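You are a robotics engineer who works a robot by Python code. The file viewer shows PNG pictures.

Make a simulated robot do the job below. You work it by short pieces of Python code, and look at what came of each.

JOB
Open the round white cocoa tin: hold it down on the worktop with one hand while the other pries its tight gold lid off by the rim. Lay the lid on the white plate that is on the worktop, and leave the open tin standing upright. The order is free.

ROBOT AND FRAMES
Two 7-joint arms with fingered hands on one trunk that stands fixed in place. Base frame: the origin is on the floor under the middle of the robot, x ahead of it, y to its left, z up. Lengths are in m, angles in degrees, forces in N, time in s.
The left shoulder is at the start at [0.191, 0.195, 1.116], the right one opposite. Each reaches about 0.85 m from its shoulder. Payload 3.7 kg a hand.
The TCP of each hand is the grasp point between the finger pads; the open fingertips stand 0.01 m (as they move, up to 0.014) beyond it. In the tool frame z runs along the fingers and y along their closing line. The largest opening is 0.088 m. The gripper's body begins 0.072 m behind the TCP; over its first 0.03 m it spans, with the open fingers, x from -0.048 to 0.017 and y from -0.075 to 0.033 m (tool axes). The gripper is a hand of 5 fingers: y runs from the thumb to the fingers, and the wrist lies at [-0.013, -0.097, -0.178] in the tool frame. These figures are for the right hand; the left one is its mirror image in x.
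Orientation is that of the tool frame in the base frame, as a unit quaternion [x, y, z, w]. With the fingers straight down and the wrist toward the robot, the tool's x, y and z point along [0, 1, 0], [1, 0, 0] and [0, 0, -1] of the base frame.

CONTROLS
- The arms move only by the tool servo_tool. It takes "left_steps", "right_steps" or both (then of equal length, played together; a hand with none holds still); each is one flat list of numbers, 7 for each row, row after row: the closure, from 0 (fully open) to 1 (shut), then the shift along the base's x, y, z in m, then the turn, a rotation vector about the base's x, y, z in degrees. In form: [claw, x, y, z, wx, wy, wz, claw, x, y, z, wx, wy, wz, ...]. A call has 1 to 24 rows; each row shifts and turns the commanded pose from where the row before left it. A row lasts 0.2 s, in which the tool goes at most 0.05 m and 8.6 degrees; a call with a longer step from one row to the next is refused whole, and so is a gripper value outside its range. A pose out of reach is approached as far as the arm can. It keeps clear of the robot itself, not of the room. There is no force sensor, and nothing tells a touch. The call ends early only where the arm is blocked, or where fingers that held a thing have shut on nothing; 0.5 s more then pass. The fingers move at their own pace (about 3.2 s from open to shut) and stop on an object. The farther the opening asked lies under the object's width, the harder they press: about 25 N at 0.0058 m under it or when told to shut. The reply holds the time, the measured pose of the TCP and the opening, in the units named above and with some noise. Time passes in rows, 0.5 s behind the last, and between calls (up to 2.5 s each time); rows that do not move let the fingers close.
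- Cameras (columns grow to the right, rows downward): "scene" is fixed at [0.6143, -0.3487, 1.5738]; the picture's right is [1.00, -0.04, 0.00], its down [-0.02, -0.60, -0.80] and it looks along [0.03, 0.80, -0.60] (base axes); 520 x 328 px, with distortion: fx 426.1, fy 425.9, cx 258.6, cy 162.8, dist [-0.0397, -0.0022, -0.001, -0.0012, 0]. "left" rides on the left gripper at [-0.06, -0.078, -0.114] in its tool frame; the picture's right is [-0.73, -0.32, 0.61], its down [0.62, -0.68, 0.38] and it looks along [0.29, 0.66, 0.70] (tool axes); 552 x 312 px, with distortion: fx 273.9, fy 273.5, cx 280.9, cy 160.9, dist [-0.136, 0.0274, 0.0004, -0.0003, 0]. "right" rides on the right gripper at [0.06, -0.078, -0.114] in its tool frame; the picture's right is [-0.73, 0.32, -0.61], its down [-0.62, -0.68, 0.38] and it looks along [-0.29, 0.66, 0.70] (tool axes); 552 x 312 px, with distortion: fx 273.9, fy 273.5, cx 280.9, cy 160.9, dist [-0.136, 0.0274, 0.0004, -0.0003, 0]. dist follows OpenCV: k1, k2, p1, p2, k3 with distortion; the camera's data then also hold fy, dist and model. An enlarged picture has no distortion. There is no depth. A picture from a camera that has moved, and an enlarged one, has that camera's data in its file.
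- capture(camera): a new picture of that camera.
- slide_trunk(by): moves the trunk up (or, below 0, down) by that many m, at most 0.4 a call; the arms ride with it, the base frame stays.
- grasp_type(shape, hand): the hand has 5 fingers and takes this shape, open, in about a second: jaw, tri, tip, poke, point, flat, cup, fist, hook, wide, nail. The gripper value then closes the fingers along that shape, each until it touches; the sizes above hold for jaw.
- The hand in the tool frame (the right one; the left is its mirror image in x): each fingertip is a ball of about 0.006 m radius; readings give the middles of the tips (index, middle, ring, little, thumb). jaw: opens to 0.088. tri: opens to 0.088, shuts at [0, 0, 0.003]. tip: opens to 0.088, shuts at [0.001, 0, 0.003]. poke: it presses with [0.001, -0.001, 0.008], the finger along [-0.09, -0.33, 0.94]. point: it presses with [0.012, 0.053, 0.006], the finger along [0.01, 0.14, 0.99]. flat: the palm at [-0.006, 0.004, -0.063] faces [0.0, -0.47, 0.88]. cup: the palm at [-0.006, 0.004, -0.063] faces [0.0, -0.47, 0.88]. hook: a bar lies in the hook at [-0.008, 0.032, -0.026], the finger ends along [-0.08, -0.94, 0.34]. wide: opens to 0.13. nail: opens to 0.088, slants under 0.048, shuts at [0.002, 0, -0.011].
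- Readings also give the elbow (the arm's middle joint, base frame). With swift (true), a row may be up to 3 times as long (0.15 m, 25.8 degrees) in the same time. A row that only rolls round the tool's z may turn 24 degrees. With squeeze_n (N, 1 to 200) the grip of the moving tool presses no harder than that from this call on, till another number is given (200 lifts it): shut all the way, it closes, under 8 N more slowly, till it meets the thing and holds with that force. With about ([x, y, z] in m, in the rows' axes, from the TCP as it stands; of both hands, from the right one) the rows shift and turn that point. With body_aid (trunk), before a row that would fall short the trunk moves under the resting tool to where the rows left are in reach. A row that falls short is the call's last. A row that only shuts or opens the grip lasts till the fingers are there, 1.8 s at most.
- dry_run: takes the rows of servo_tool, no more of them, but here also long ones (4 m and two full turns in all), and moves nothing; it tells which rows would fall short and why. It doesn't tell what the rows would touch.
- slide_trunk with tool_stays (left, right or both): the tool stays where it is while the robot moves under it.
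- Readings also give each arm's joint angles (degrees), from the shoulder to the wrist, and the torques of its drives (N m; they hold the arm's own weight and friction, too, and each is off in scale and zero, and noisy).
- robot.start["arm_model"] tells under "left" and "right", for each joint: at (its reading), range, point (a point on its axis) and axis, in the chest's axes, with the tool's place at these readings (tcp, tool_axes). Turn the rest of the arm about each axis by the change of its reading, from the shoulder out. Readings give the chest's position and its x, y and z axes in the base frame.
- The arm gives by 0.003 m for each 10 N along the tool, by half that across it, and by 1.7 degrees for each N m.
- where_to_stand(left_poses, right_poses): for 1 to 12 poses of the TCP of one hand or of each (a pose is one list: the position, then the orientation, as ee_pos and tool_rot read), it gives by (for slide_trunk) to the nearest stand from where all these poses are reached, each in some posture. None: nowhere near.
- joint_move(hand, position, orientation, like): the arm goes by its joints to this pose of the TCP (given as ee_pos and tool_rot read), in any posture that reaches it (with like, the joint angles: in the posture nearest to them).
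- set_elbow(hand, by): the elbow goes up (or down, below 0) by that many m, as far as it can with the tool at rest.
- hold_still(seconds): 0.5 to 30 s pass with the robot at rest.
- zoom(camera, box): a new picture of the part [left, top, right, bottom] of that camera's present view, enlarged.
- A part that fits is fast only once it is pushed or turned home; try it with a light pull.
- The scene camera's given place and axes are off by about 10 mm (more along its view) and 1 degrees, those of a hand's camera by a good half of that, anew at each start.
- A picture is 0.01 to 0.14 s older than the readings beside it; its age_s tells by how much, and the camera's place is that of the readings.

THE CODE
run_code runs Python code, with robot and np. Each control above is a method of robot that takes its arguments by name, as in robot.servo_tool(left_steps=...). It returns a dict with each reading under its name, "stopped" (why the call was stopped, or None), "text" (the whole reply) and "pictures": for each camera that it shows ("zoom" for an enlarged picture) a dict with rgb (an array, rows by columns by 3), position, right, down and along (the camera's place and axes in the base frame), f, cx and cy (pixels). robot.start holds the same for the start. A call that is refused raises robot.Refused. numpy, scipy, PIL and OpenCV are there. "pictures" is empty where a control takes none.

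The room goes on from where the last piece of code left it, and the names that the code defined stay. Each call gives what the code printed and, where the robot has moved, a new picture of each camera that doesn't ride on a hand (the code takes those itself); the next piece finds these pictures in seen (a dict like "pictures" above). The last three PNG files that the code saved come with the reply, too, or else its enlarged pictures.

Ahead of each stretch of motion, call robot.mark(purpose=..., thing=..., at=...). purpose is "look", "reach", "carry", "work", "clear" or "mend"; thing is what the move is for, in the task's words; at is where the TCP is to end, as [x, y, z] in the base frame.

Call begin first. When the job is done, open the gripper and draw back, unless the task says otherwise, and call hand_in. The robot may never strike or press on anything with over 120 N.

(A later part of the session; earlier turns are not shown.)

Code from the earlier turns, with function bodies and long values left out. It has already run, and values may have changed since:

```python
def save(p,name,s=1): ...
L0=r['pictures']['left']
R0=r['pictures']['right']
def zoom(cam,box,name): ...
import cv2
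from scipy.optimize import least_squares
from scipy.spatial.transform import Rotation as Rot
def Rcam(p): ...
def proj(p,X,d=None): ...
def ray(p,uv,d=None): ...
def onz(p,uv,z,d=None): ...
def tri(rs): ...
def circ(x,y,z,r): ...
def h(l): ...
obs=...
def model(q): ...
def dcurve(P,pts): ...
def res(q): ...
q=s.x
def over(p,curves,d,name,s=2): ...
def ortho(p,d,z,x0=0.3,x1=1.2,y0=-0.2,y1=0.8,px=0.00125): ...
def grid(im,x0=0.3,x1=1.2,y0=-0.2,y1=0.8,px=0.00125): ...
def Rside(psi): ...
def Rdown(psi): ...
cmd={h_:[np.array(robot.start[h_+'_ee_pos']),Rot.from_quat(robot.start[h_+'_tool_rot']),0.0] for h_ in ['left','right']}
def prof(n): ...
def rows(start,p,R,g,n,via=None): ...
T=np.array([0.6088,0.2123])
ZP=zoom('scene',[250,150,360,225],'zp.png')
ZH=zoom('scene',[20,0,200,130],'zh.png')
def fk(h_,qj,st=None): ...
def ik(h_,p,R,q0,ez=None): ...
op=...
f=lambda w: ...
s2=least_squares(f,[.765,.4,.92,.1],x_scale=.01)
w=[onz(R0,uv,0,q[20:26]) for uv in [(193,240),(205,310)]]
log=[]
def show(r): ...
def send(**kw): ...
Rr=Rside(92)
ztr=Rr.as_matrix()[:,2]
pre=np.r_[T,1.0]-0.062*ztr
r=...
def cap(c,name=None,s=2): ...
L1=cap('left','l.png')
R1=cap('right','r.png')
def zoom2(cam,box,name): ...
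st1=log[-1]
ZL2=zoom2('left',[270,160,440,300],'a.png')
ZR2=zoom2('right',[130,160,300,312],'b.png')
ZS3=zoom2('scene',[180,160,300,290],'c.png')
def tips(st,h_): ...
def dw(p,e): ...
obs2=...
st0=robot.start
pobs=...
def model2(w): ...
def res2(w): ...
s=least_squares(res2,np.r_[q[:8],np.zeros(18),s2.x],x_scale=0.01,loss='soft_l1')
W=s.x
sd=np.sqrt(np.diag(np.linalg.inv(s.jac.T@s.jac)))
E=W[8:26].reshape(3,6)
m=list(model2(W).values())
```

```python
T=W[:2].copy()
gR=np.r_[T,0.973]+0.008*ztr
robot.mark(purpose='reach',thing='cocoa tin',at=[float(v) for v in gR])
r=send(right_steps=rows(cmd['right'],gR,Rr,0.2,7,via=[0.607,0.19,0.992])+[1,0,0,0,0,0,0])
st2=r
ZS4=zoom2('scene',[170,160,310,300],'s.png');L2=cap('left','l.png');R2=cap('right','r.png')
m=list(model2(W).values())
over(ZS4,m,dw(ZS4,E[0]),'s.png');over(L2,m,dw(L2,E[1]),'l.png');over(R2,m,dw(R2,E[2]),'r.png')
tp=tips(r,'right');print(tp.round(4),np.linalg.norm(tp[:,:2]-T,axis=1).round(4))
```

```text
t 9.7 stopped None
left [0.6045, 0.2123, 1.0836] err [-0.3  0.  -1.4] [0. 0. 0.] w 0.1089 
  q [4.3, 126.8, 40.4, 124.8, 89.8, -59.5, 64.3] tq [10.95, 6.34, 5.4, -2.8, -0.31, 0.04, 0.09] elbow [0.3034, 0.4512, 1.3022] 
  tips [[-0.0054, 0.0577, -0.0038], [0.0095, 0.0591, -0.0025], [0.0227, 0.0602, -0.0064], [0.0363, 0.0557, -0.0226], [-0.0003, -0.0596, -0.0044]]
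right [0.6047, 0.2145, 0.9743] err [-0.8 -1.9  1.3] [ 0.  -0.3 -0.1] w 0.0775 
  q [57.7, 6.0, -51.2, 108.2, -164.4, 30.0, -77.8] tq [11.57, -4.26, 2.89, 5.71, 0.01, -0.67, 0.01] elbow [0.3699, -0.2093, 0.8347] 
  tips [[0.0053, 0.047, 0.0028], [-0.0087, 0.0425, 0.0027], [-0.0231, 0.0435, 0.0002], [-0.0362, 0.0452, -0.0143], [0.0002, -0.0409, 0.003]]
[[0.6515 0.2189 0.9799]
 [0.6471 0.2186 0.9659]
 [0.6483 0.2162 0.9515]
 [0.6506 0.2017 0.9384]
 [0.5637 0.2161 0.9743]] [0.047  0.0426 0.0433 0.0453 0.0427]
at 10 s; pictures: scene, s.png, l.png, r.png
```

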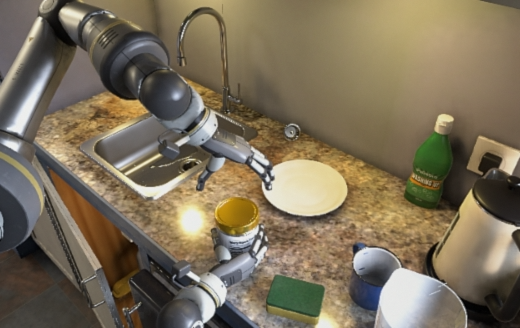

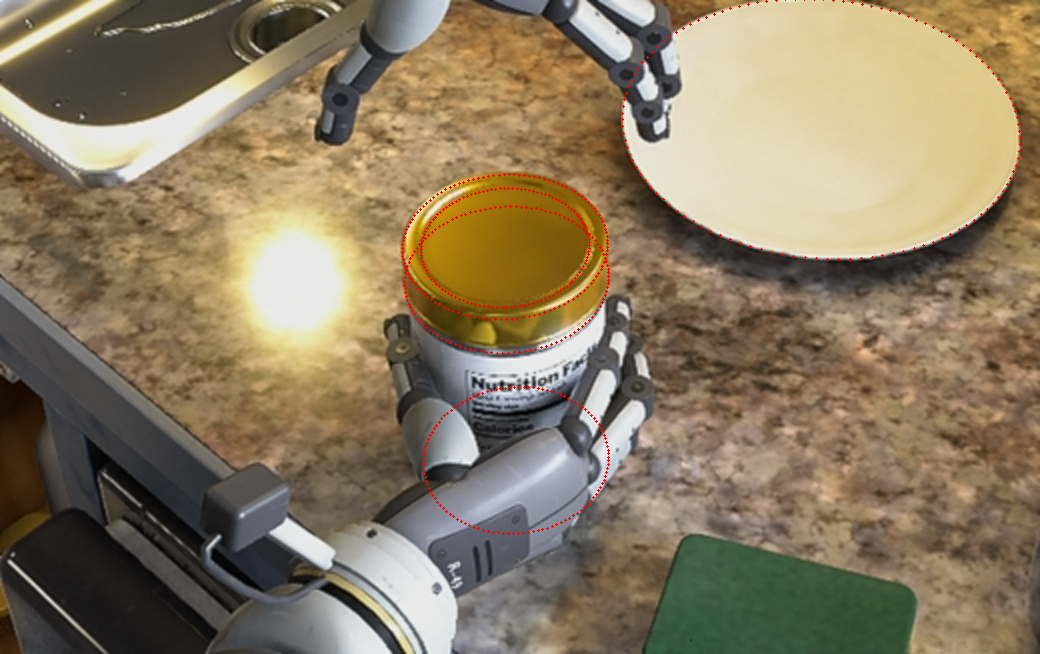

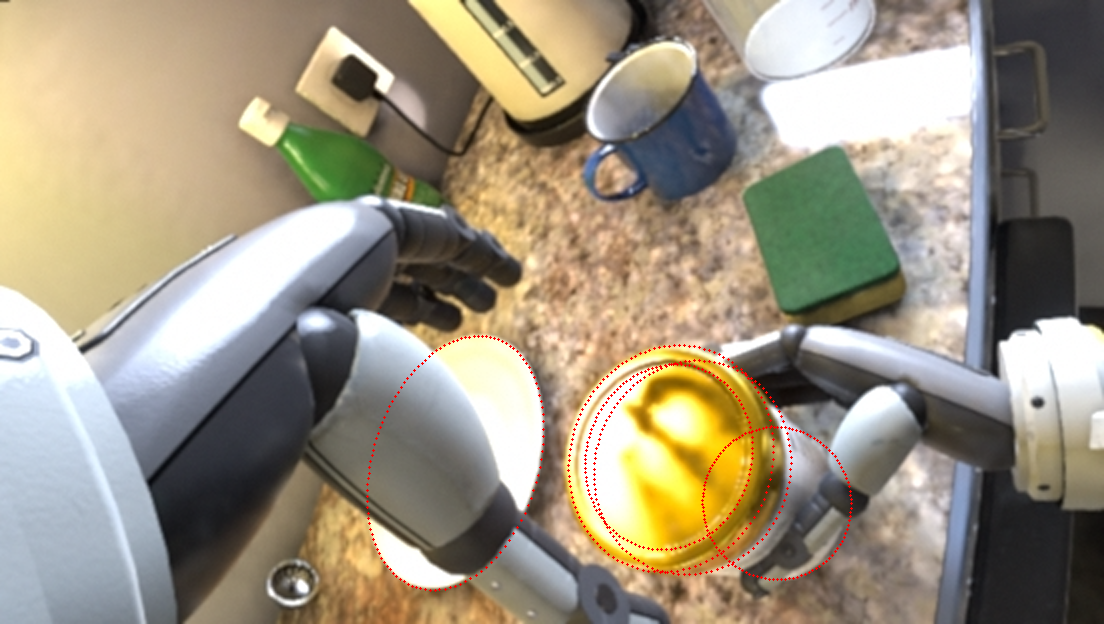

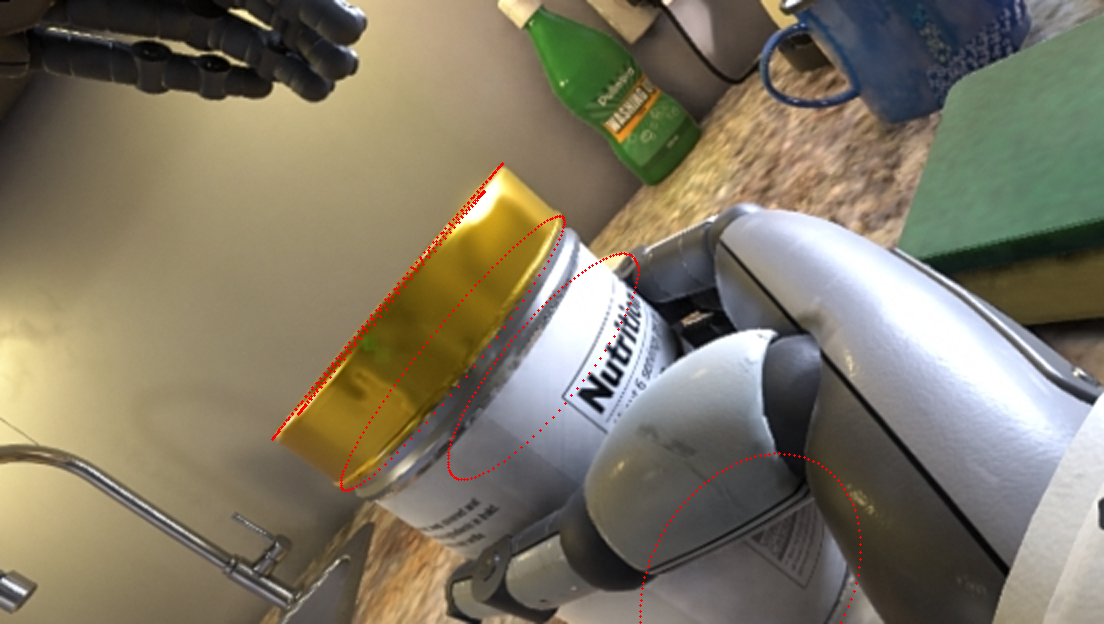

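```python
gL=np.array([T[0],T[1]-0.003,1.0215])
robot.mark(purpose='reach',thing='gold lid, by its rim',at=[float(v) for v in gL])
r=send(left_steps=rows(cmd['left'],gL,Rdown(0),0.25,7)+[1,0,0,0,0,0,0])
st3=r
def look(ov=True):
    a=zoom2('scene',[170,150,310,280],'s.png');b=cap('left','l.png');c=zoom2('right',[90,50,340,290],'r.png')
    if ov:
        mm=model2(W); m=[mm['top'],mm['lb'],mm['bot']]
        over(c,m,dw(c,E[2]),'r.png')
    return a,b,c
P3=look()
tp=tips(r,'left');print(tp.round(4),np.linalg.norm(tp[:,:2]-T,axis=1).round(4))
print(robot.dry_run(right_steps=[1,0,0,-0.002,0,0,0]*3)['text'])
```

```text
t 13.2 stopped None
left [0.6048, 0.2039, 1.0221] err [-1.  -1.5  0.6] [0.  0.2 0. ] w 0.0783 
  q [-2.0, 127.8, 36.9, 129.3, 77.9, -54.6, 74.5] tq [10.71, 6.09, 5.02, -2.5, -0.3, -0.04, 0.02] elbow [0.3248, 0.4489, 1.2907] 
  tips [[-0.0046, 0.0433, 0.0042], [0.0091, 0.0453, 0.003], [0.0239, 0.0415, 0.0007], [0.0362, 0.0394, -0.0125], [-0.0005, -0.0476, 0.0024]]
right [0.6047, 0.2149, 0.9742] err [-0.8 -1.5  1.2] [ 0.1 -0.2  0. ] w 0.0752 
  q [57.7, 6.0, -51.2, 108.1, -164.3, 30.0, -77.7] tq [11.94, -3.96, 2.11, 5.83, 0.06, -0.58, -0.08] elbow [0.369, -0.2074, 0.8334] 
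  tips [[0.0052, 0.0463, 0.0025], [-0.0097, 0.0394, 0.0042], [-0.0231, 0.0412, 0.0012], [-0.0358, 0.0493, -0.0165], [-0.0005, -0.0444, 0.0022]]
[[0.6481 0.1993 1.0178]
 [0.6501 0.213  1.019 ]
 [0.6463 0.2278 1.0213]
 [0.6442 0.2401 1.0345]
 [0.5572 0.2034 1.0198]] [0.0433 0.0446 0.0449 0.0499 0.0488]
every row is in reach
right fingertips at the last pose, as now bent (base frame): [[0.65, 0.22, 0.973], [0.644, 0.221, 0.959], [0.645, 0.218, 0.945], [0.654, 0.2, 0.932], [0.56, 0.216, 0.968]]
at 13 s; pictures: scene, s.png, l.png, r.png
```

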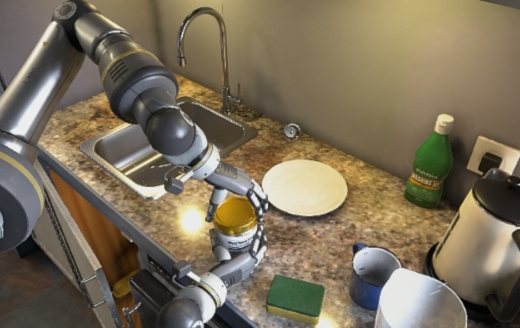

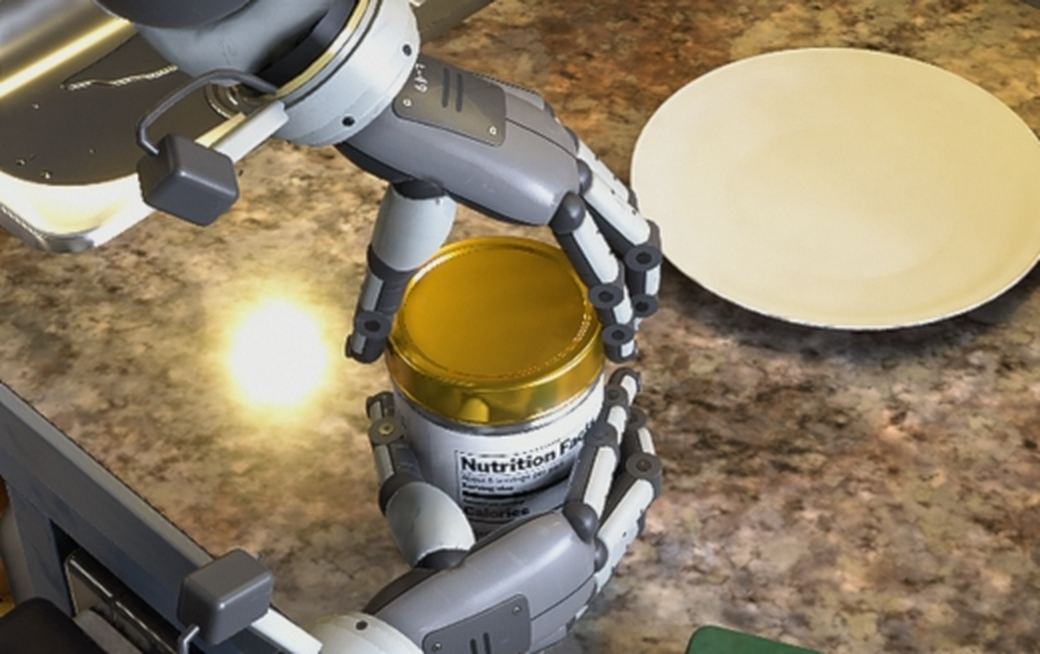

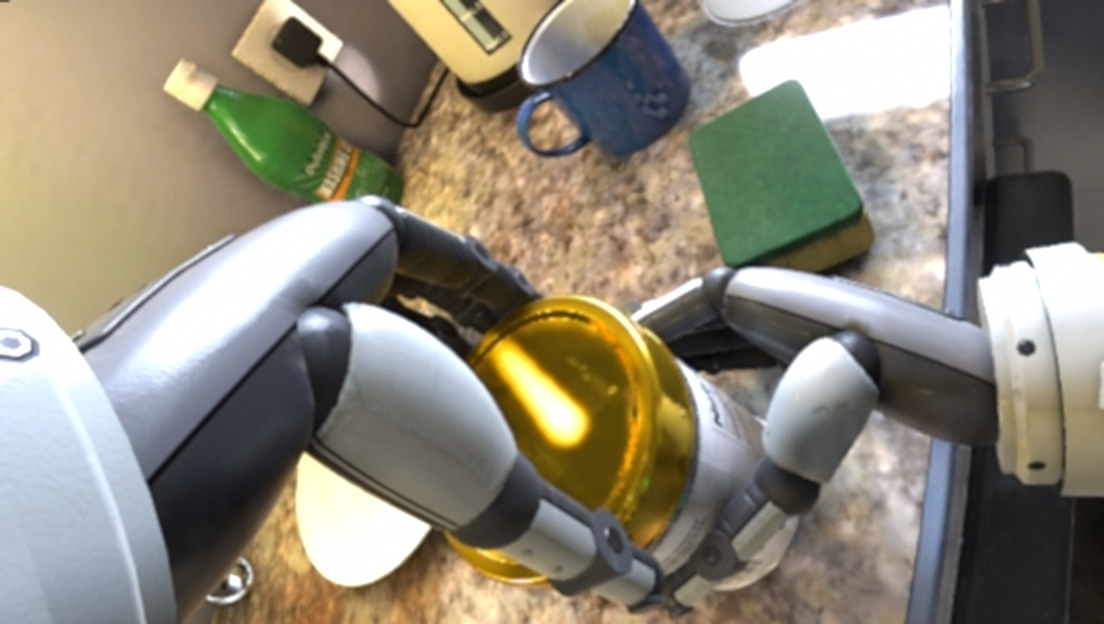

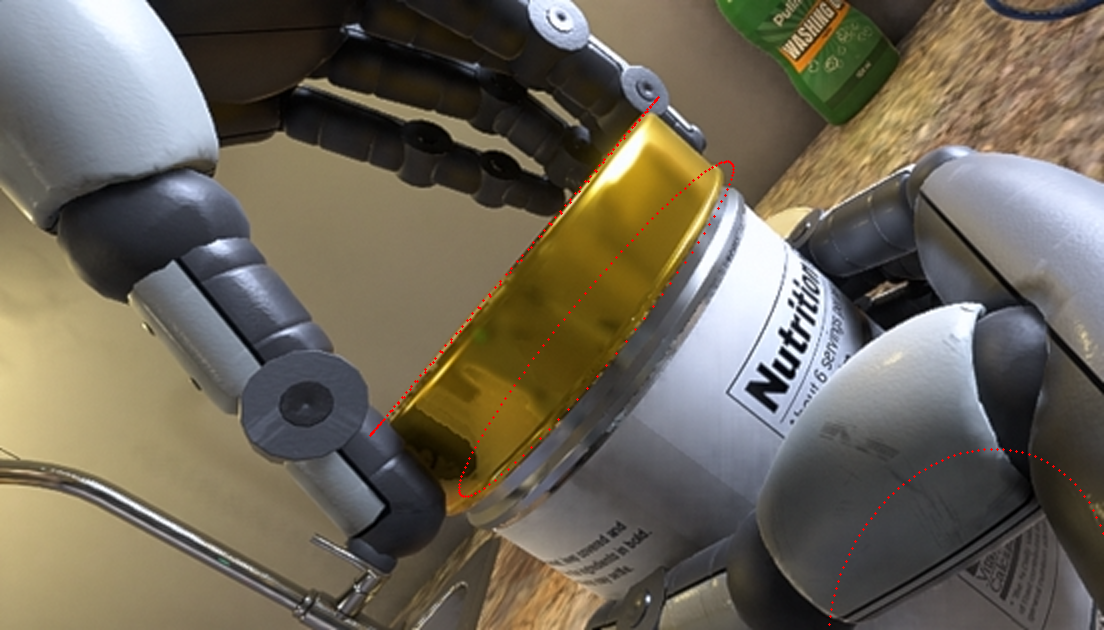

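```python
def about(pose,piv,rv,shift=(0,0,0)):
    dR=Rot.from_rotvec(rv,degrees=True); return np.array(piv)+dR.apply(pose[0]-np.array(piv))+np.array(shift), dR*pose[1]
def force(h_,r,r0):
    P,M,pts,axs=fk(h_,r[h_+'_joint angles'],r)
    J=np.array([np.cross(a,P-p_) for a,p_ in zip(axs,pts)])
    dt=np.array(r[h_+'_joint torques'])-np.array(r0[h_+'_joint torques']); wt=np.array([1,1,1,1,3,3,3.])
    return np.linalg.lstsq(J*wt[:,None],dt*wt,rcond=None)[0].round(1)
p1,R1_=about(cmd['left'],[0.564,0.208,1.02],[0,-5,0],[0,0,0.005])
robot.mark(purpose='work',thing='pry the gold lid off while the tin is held down',at=[float(v) for v in p1])
hold=[1,0,0,0,0,0,0]
r=send(left_steps=hold+rows(cmd['left'],p1,R1_,1,7),right_steps=[1,0,0,-0.001,0,0,0]*3+hold*5)
st4=r
print('F left',force('left',r,st3),'right',force('right',r,st3))
P4=look()
print(tips(r,'left').round(4))
```

```text
t 15.2 stopped None
left [0.606, 0.2047, 1.0306] err [ 0.5 -0.7  0.5] [ 0.2 -0.   0. ] w 0.0826 
  q [-0.7, 126.2, 36.6, 132.2, 71.0, -54.9, 79.1] tq [11.03, 5.7, 5.3, -3.31, -0.99, -0.11, 0.0] elbow [0.3157, 0.4519, 1.2885] 
  tips [[-0.005, 0.0419, 0.0042], [0.009, 0.0437, 0.0032], [0.024, 0.0405, -0.0005], [0.0364, 0.0388, -0.0121], [0.0006, -0.0489, 0.0019]]
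right [0.6048, 0.2148, 0.9741] err [-0.7 -1.6  4.1] [ 0.3 -0.5 -0.1] w 0.0753 
  q [57.5, 6.0, -51.2, 107.9, -164.5, 29.4, -77.9] tq [9.42, -2.89, 0.89, 4.11, 0.16, 0.27, -0.15] elbow [0.371, -0.205, 0.8321] 
  tips [[0.0052, 0.0463, 0.0025], [-0.0097, 0.0394, 0.0042], [-0.0231, 0.0412, 0.0012], [-0.0358, 0.0493, -0.0165], [0.0011, -0.044, 0.0021]]
F left [3.5 0.8 0.3] right [-1.   0.3 -4.6]
[[0.6481 0.1997 1.0301]
 [0.6498 0.2137 1.0313]
 [0.6463 0.2287 1.0347]
 [0.6436 0.2411 1.0462]
 [0.5575 0.2053 1.0244]]
at 15 s; pictures: scene, s.png, l.png, r.png
```

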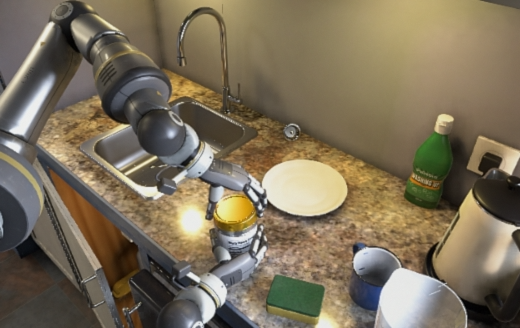

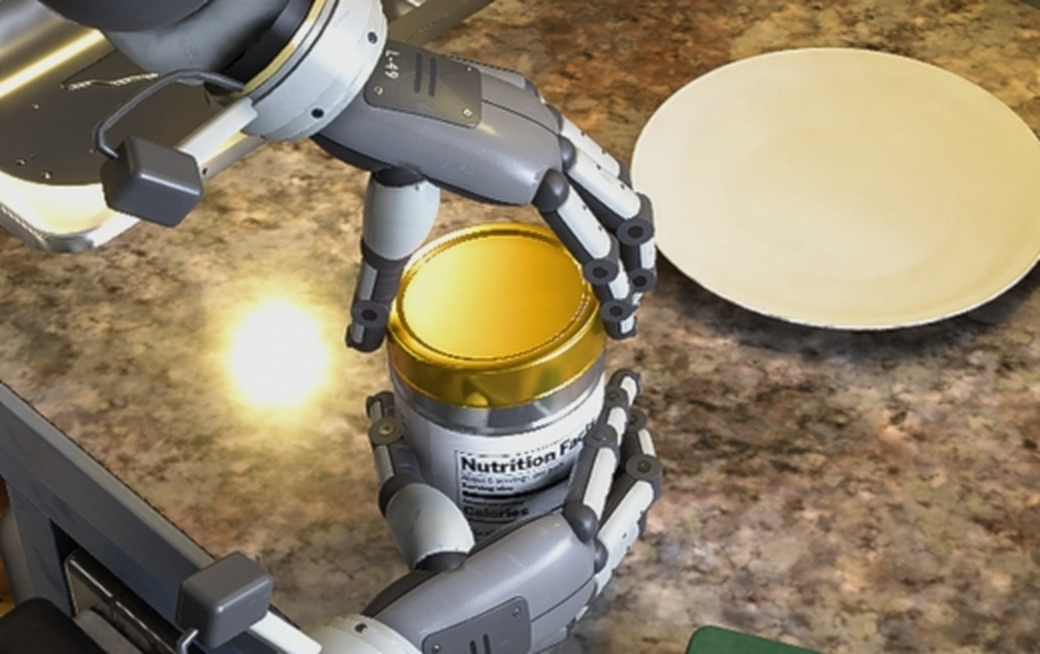

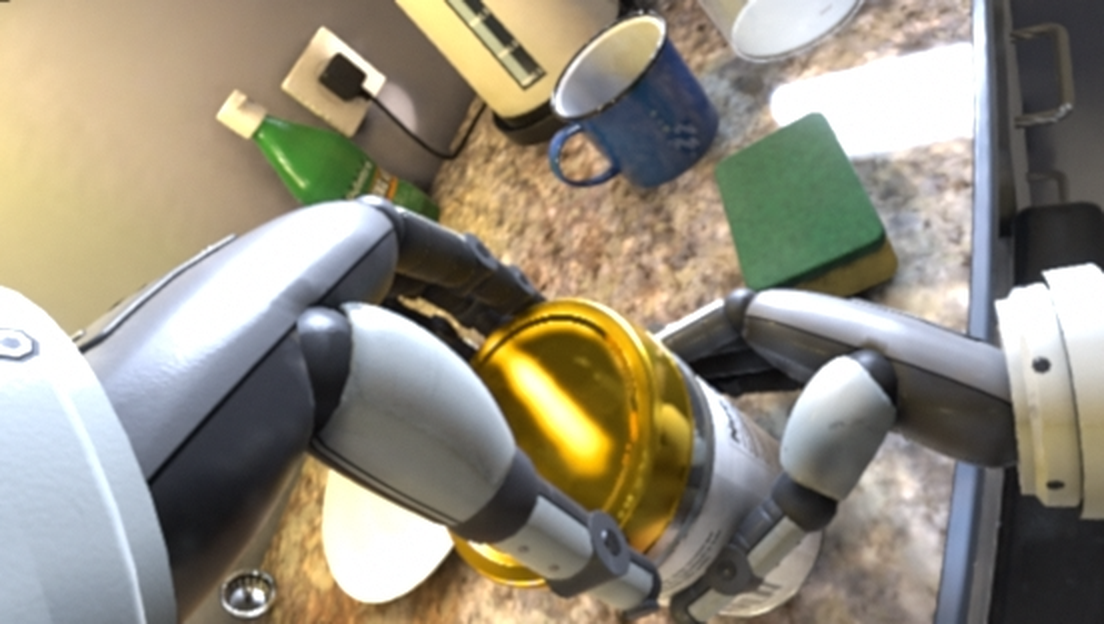

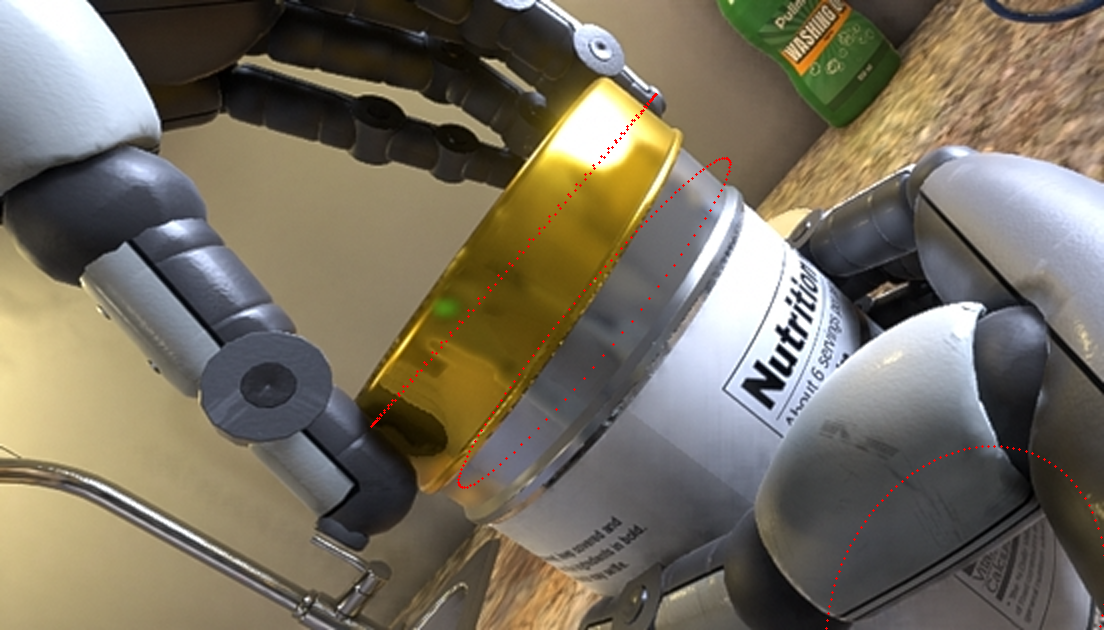

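```python
p2=np.array([0.6055,0.2065,1.068])
robot.mark(purpose='work',thing='lift the gold lid off the tin',at=[float(v) for v in p2])
r=send(left_steps=rows(cmd['left'],p2,Rdown(0),1,7))
st5=r
print('F left',force('left',r,st3),'right',force('right',r,st3))
ZS5=zoom2('scene',[170,140,310,270],'s.png');ZL5=zoom2('left',[200,125,400,312],'l.png');ZR5=zoom2('right',[20,0,310,270],'r.png')
print(tips(r,'left').round(4))
```

```text
t 17.0 stopped None
left [0.6036, 0.2071, 1.0679] err [-1.9  0.6 -0.1] [-0.2  0.2  0.2] w 0.0826 
  q [3.1, 127.9, 38.9, 126.1, 87.2, -57.4, 67.6] tq [10.93, 6.12, 5.23, -3.13, -0.29, 0.04, 0.04] elbow [0.3073, 0.4491, 1.3036] 
  tips [[-0.0049, 0.0428, 0.0034], [0.009, 0.0437, 0.0032], [0.024, 0.0405, -0.0005], [0.0364, 0.0388, -0.0121], [0.0006, -0.0489, 0.0019]]
right [0.6045, 0.2149, 0.9741] err [-1.  -1.5  4.1] [ 0.2 -0.6  0.1] w 0.0751 
  q [57.5, 6.0, -51.2, 108.0, -164.4, 29.4, -77.9] tq [9.24, -3.04, 1.48, 4.07, -0.01, 0.53, -0.11] elbow [0.371, -0.205, 0.8321] 
  tips [[0.0052, 0.0463, 0.0025], [-0.0097, 0.0394, 0.0042], [-0.0221, 0.0403, 0.0012], [-0.0358, 0.0493, -0.0165], [0.0011, -0.044, 0.0021]]
F left [ 0.4 -0.1  0.6] right [ 0.4  0.7 -4.9]
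[[0.6464 0.2023 1.0644]
 [0.6473 0.2162 1.0646]
 [0.644  0.2312 1.0682]
 [0.6423 0.2436 1.0798]
 [0.5547 0.2076 1.0661]]
at 17 s; pictures: scene, s.png, l.png, r.png
```

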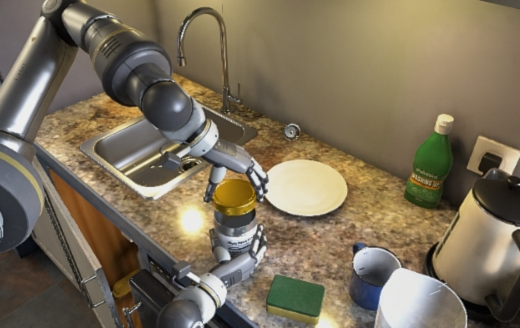

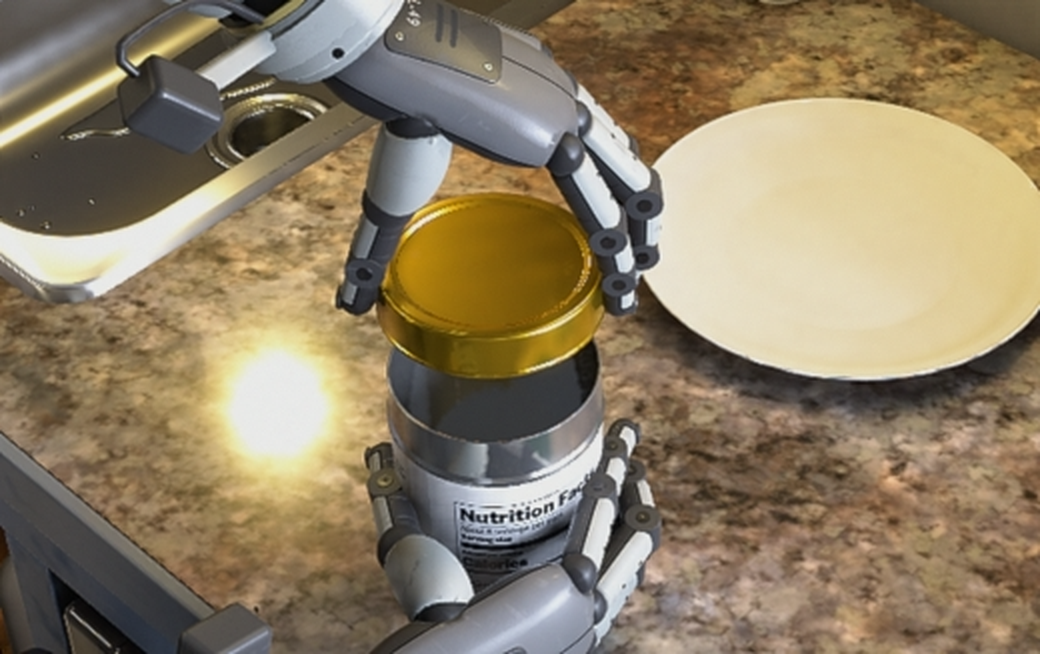

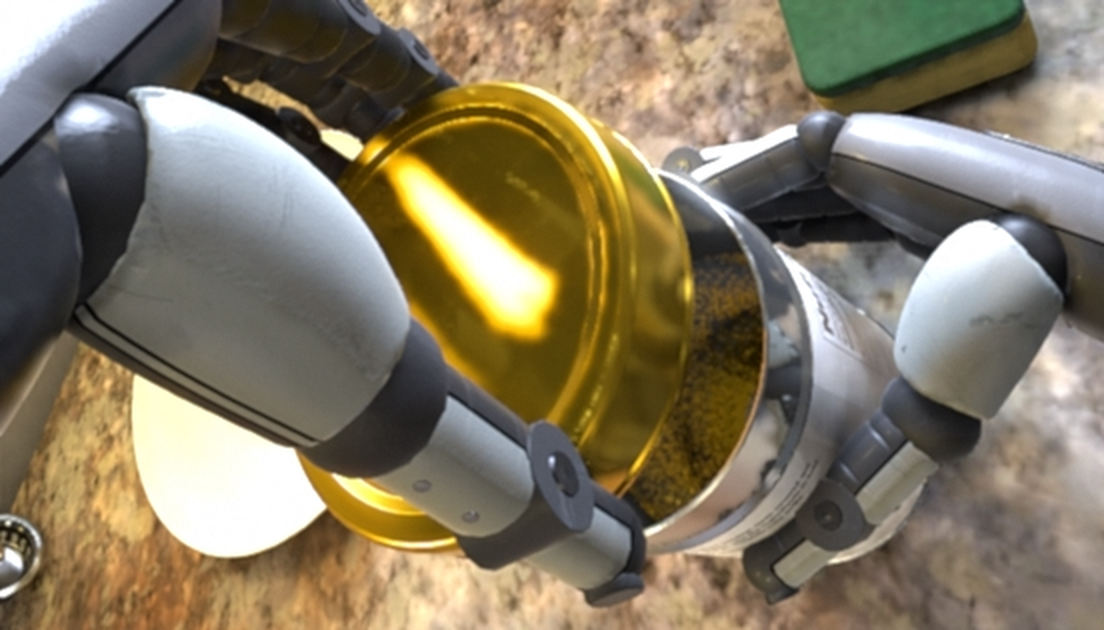

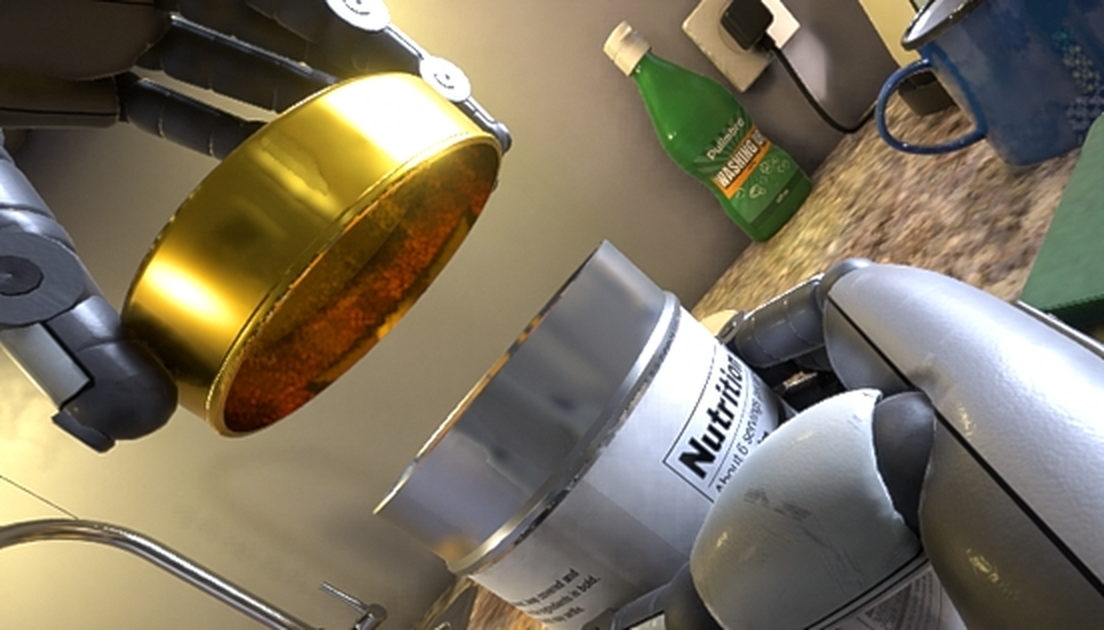

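```python
def lidc(w,dz,r): return Rot.from_rotvec([w[3],w[4],0],degrees=True).apply(circ(0,0,dz,r))+w[:3]
lo_=[(ZR5,2,0,h([(501,152),(470,228),(400,322),(310,400),(232,437),(209,405),(250,315),(330,222),(420,153)])),
(ZR5,2,1,h([(390,72),(300,101),(220,163),(150,250),(121,318)])),
(ZS5,0,0,h([(490,378),(420,364),(560,360)])),(ZS5,0,1,h([(495,192),(440,202),(560,209)])),
(ZL5,1,0,h([(694,300),(675,410),(640,475),(675,205)])),(ZL5,1,1,h([(500,82),(420,551),(330,512),(400,121)]))]
f=lambda w:np.concatenate([dcurve(proj(p,lidc(w,*[(0,.0399),(.0179,.0393)][k]),dw(p,E[ci])),pts) for p,ci,k,pts in lo_])
s3=least_squares(f,[.603,.21,1.057,0,0],x_scale=[.01,.01,.01,5,5]);print(s3.x.round(4),s3.fun.round(1)); print('lid bottom rel TCP',(s3.x[:3]-st5['left_ee_pos']).round(4))
g=cv2.GaussianBlur(ZP['rgb'].astype(np.float32).mean(2),(0,0),2); hp=g-cv2.GaussianBlur(g,(0,0),10)
im=np.clip(128+hp*45,0,255).astype(np.uint8); pp=dict(ZP); pp['rgb']=np.dstack([im]*3)
over(pp,[circ(W[26],W[27],0.908,0.05),circ(*W[26:30])],dw(ZP,E[0]),'a.png')
```

```text
[ 0.6028  0.2124  1.0553 -2.5472  2.1038] [-1.3 -3.5 -1.3 -0.4  3.9  4.2  3.8  4.   3.4 -1.6 -3.  -4.5 -4.7 -1.6
  0.6 -0.3  1.8 -1.2 -0.3  0.3 -0.5 -0.4  0.1 -1.4 -1.5  2.5  2.8  0.9]
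lid bottom rel TCP [-0.0008  0.0053 -0.0126]
at 17 s; pictures: a.png
```

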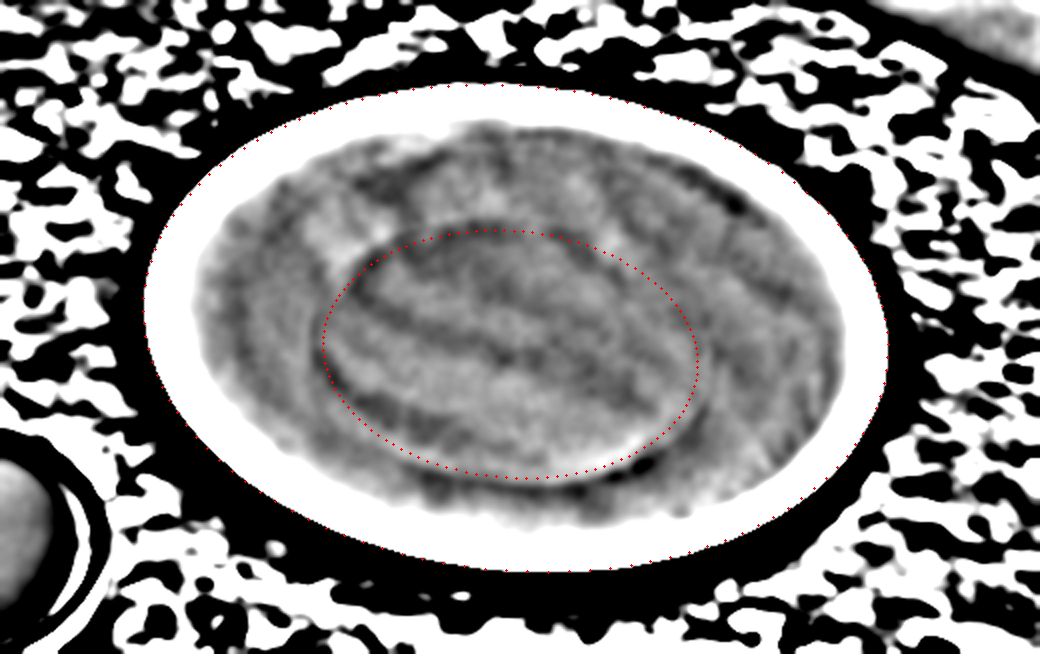

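```python
p3=np.array([W[26]+0.002,W[27]-0.004,0.919])
ll=rows(cmd['left'],p3,Rdown(0),1,18,via=[p3[0],p3[1],1.068])
d_=robot.dry_run(left_steps=ll); print(d_['text']); assert d_['text'].startswith('every row')
robot.mark(purpose='carry',thing='gold lid to the white plate',at=[float(v) for v in p3])
r=send(left_steps=ll); st6=r
ZS6=zoom2('scene',[250,145,360,225],'s.png');L6=cap('left','l.png');R6=cap('right','r.png')
c6=np.array(r['left_ee_pos'])+[-0.002,0.004,0]
over(ZS6,[circ(*W[26:30]),circ(c6[0],c6[1],0.908,0.04)],dw(ZS6,E[0]),'s.png')
ZL6=zoom2('left',[200,110,420,312],'l.png')
print(tips(r,'left').round(4))
```

```text
every row is in reach
left fingertips at the last pose, as now bent (base frame): [[0.805, 0.39, 0.916], [0.806, 0.403, 0.915], [0.803, 0.418, 0.919], [0.801, 0.43, 0.931], [0.714, 0.394, 0.917]]
t 21.1 stopped None
left [0.7632, 0.3929, 0.9191] err [ 1.3 -0.8  0.1] [-0.1  0.1  0.2] w 0.0827 
  q [-29.7, 125.6, 36.8, 82.9, 95.5, -32.7, 27.2] tq [17.22, 4.96, 5.67, -1.95, -0.05, 0.21, 0.16] elbow [0.3811, 0.4552, 1.2049] 
  tips [[-0.0049, 0.0428, 0.0034], [0.009, 0.0437, 0.0032], [0.023, 0.041, 0.0], [0.0364, 0.0388, -0.0121], [0.0013, -0.0475, 0.0012]]
right [0.6043, 0.2159, 0.9741] err [-1.2 -0.5  4.1] [ 0.2 -0.3  0. ] w 0.0755 
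  q [57.5, 6.0, -51.2, 108.0, -164.3, 29.7, -77.8] tq [9.72, -2.79, 1.39, 3.67, -0.02, 0.23, -0.22] elbow [0.3681, -0.2078, 0.8309] 
  tips [[0.0052, 0.0463, 0.0025], [-0.0086, 0.039, 0.0043], [-0.0226, 0.0412, 0.0013], [-0.0358, 0.0493, -0.0165], [0.0002, -0.044, 0.0025]]
[[0.806  0.3881 0.9156]
 [0.8069 0.402  0.9158]
 [0.8041 0.416  0.919 ]
 [0.8019 0.4294 0.9311]
 [0.7157 0.3941 0.918 ]]
at 21 s; pictures: scene, r.png, s.png, l.png
```

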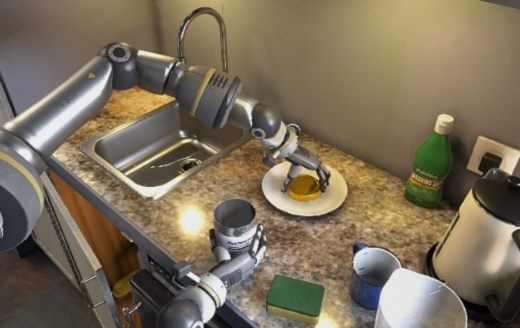

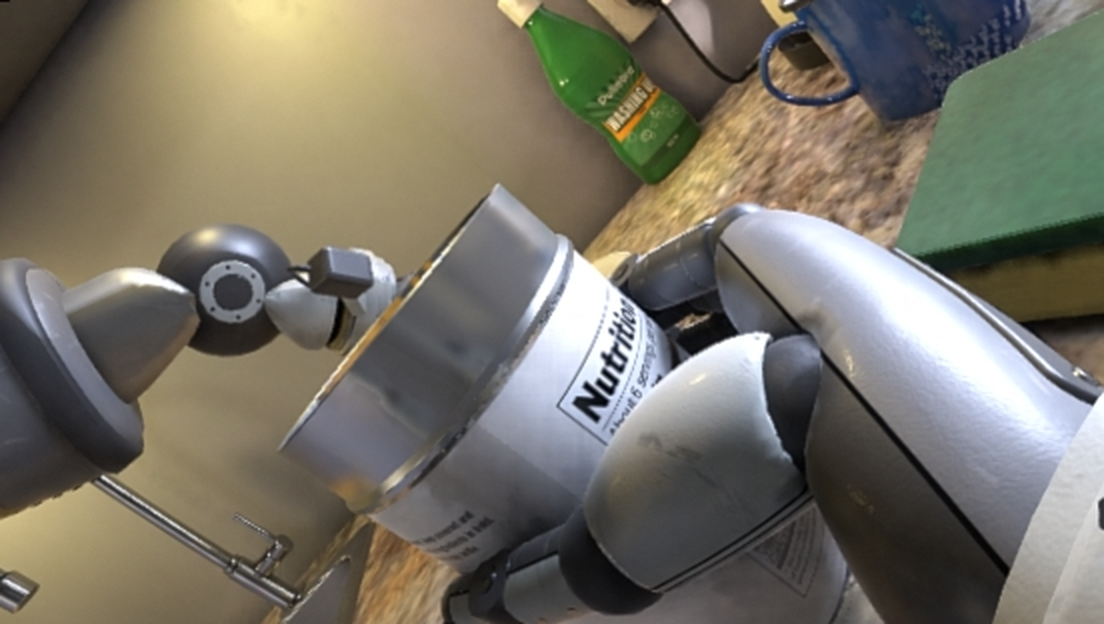

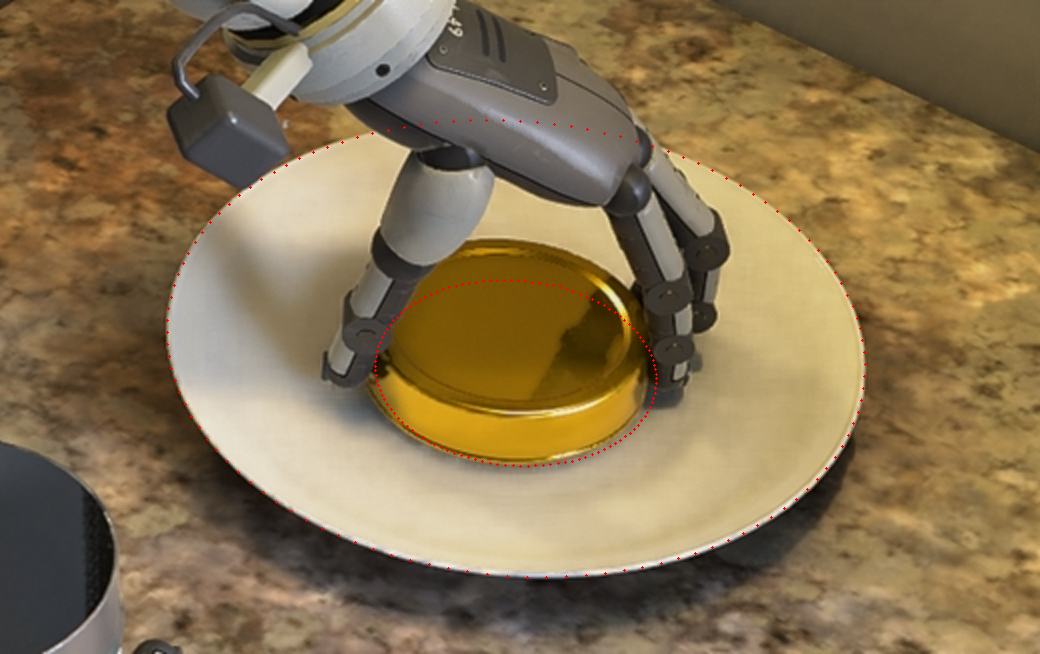

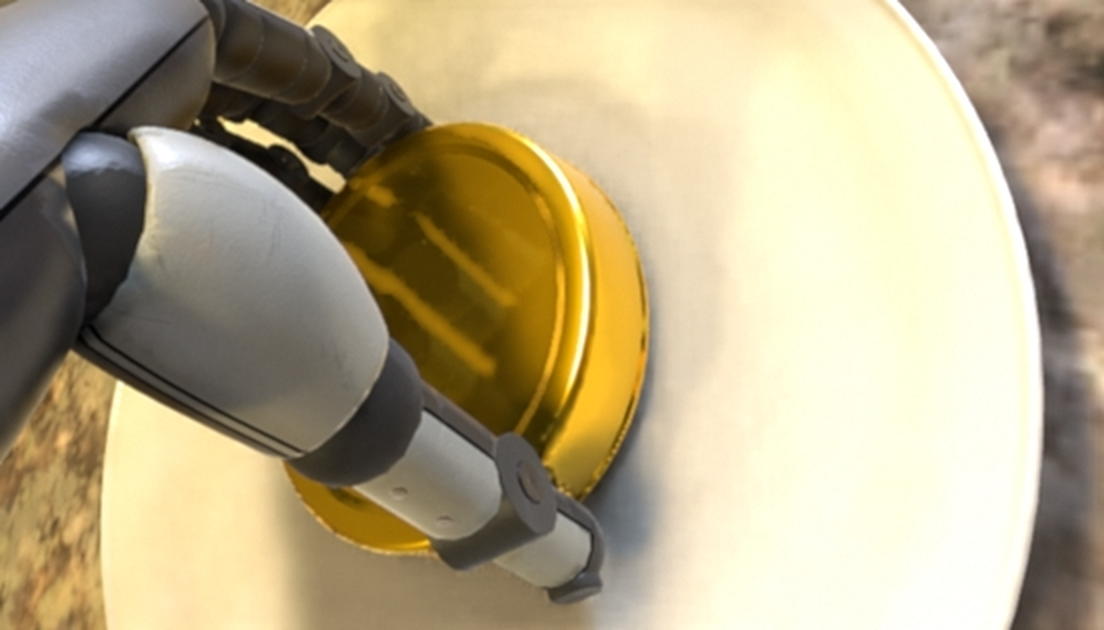

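```python
l0=[cmd['left'][0]+[0,0,-0.001],cmd['left'][1],0.2]; r0=[cmd['right'][0]+[0,0,0.003],cmd['right'][1],0.12]
pl=[0.65,0.40,1.07]; pr=[0.585,0.085,1.03]
ll=[1,0,0,-0.001,0,0,0]+[0.2,0,0,0,0,0,0]+rows(l0,pl,Rdown(0),0.2,12,via=[p3[0],p3[1],1.06])
rr=[1,0,0,0.003,0,0,0]+[0.12,0,0,0,0,0,0]+rows(r0,pr,Rr,0.12,12,via=[0.606,0.135,1.003])
d_=robot.dry_run(left_steps=ll,right_steps=rr); print(d_['text']); assert d_['text'].startswith('every row')
robot.mark(purpose='clear',thing='gold lid and open cocoa tin',at=pl)
r=send(left_steps=ll,right_steps=rr); st7=r
ZS7=zoom2('scene',[185,145,365,290],'s.png');L7=cap('left','l.png');R7=cap('right','r.png')
```

```text
every row is in reach
left fingertips at the last pose, as now bent (base frame): [[0.693, 0.396, 1.066], [0.694, 0.409, 1.065], [0.691, 0.423, 1.068], [0.689, 0.436, 1.081], [0.602, 0.401, 1.067]]
right fingertips at the last pose, as now bent (base frame): [[0.63, 0.088, 1.036], [0.623, 0.089, 1.023], [0.625, 0.086, 1.008], [0.633, 0.068, 0.995], [0.54, 0.084, 1.031]]
t 25.5 stopped None
left [0.6509, 0.3992, 1.0699] err [ 0.9 -0.8 -0.1] [-0.1  0.1  0.2] w 0.1051 
  q [4.3, 107.9, 34.5, 103.5, 92.3, -61.1, 26.8] tq [11.31, 9.45, 6.39, -1.71, -0.09, 0.22, 0.02] elbow [0.2613, 0.5075, 1.2131] 
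  tips [[-0.0055, 0.0578, -0.0031], [0.0089, 0.0579, -0.0012], [0.0231, 0.0585, -0.0034], [0.0355, 0.0548, -0.0215], [-0.0014, -0.0578, -0.0028]]
right [0.5841, 0.0842, 1.0311] err [-0.9 -0.8  1.1] [ 0.  -0.2  0.1] w 0.1156 
  q [56.9, 25.6, -40.3, 128.7, -147.1, 36.7, -78.4] tq [12.19, 0.63, 4.06, 4.53, 0.0, -0.92, -0.01] elbow [0.3602, -0.3197, 0.8578] 
  tips [[0.0049, 0.063, -0.0056], [-0.0085, 0.063, -0.0048], [-0.0228, 0.064, -0.0079], [-0.0371, 0.0593, -0.0259], [-0.0003, -0.0648, -0.0057]]
at 25 s; pictures: scene, s.png, l.png, r.png
```

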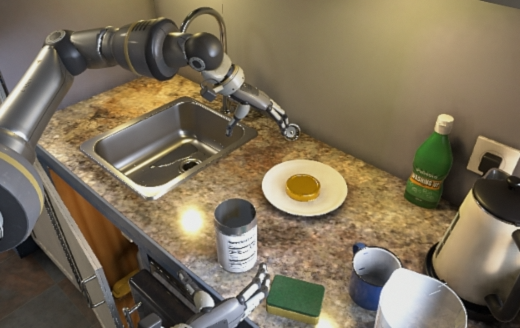

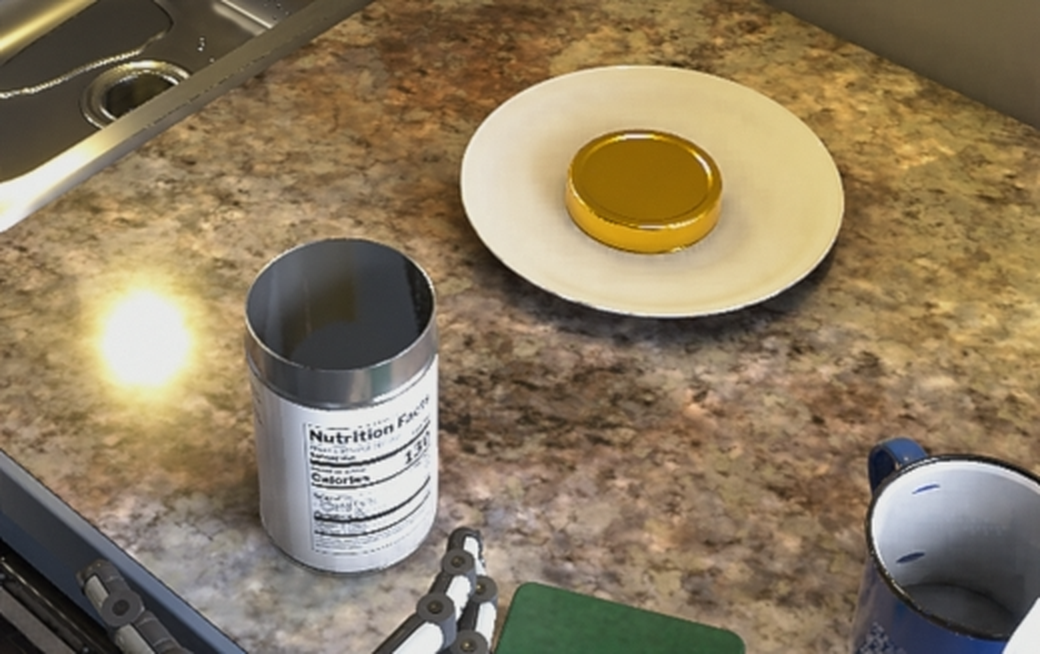

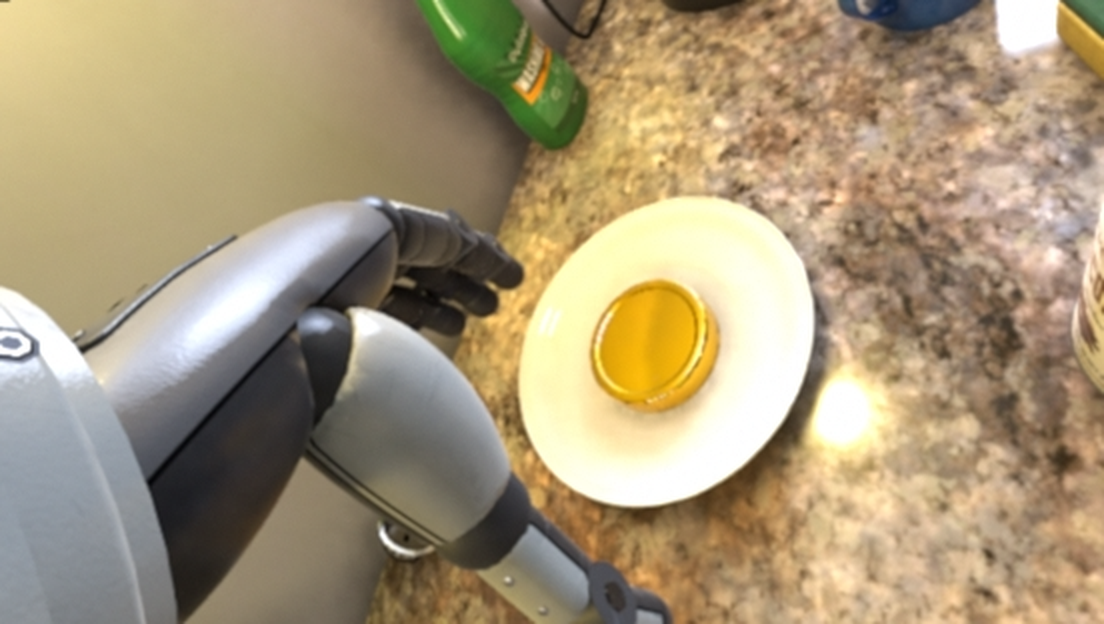

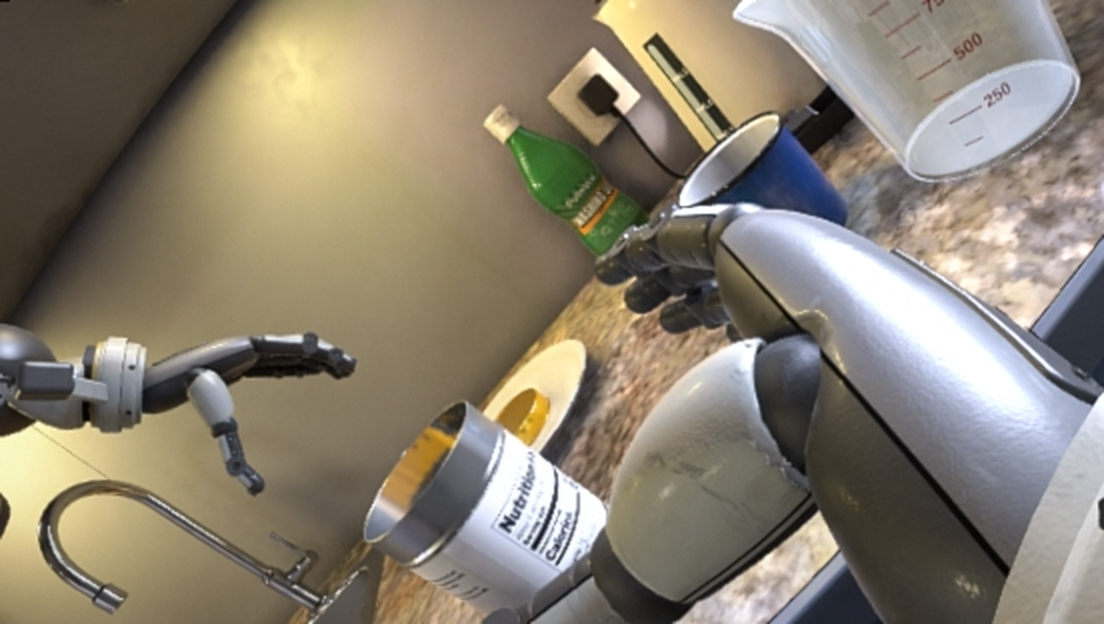

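Request:
hand_in()

```text
Handed in.
```

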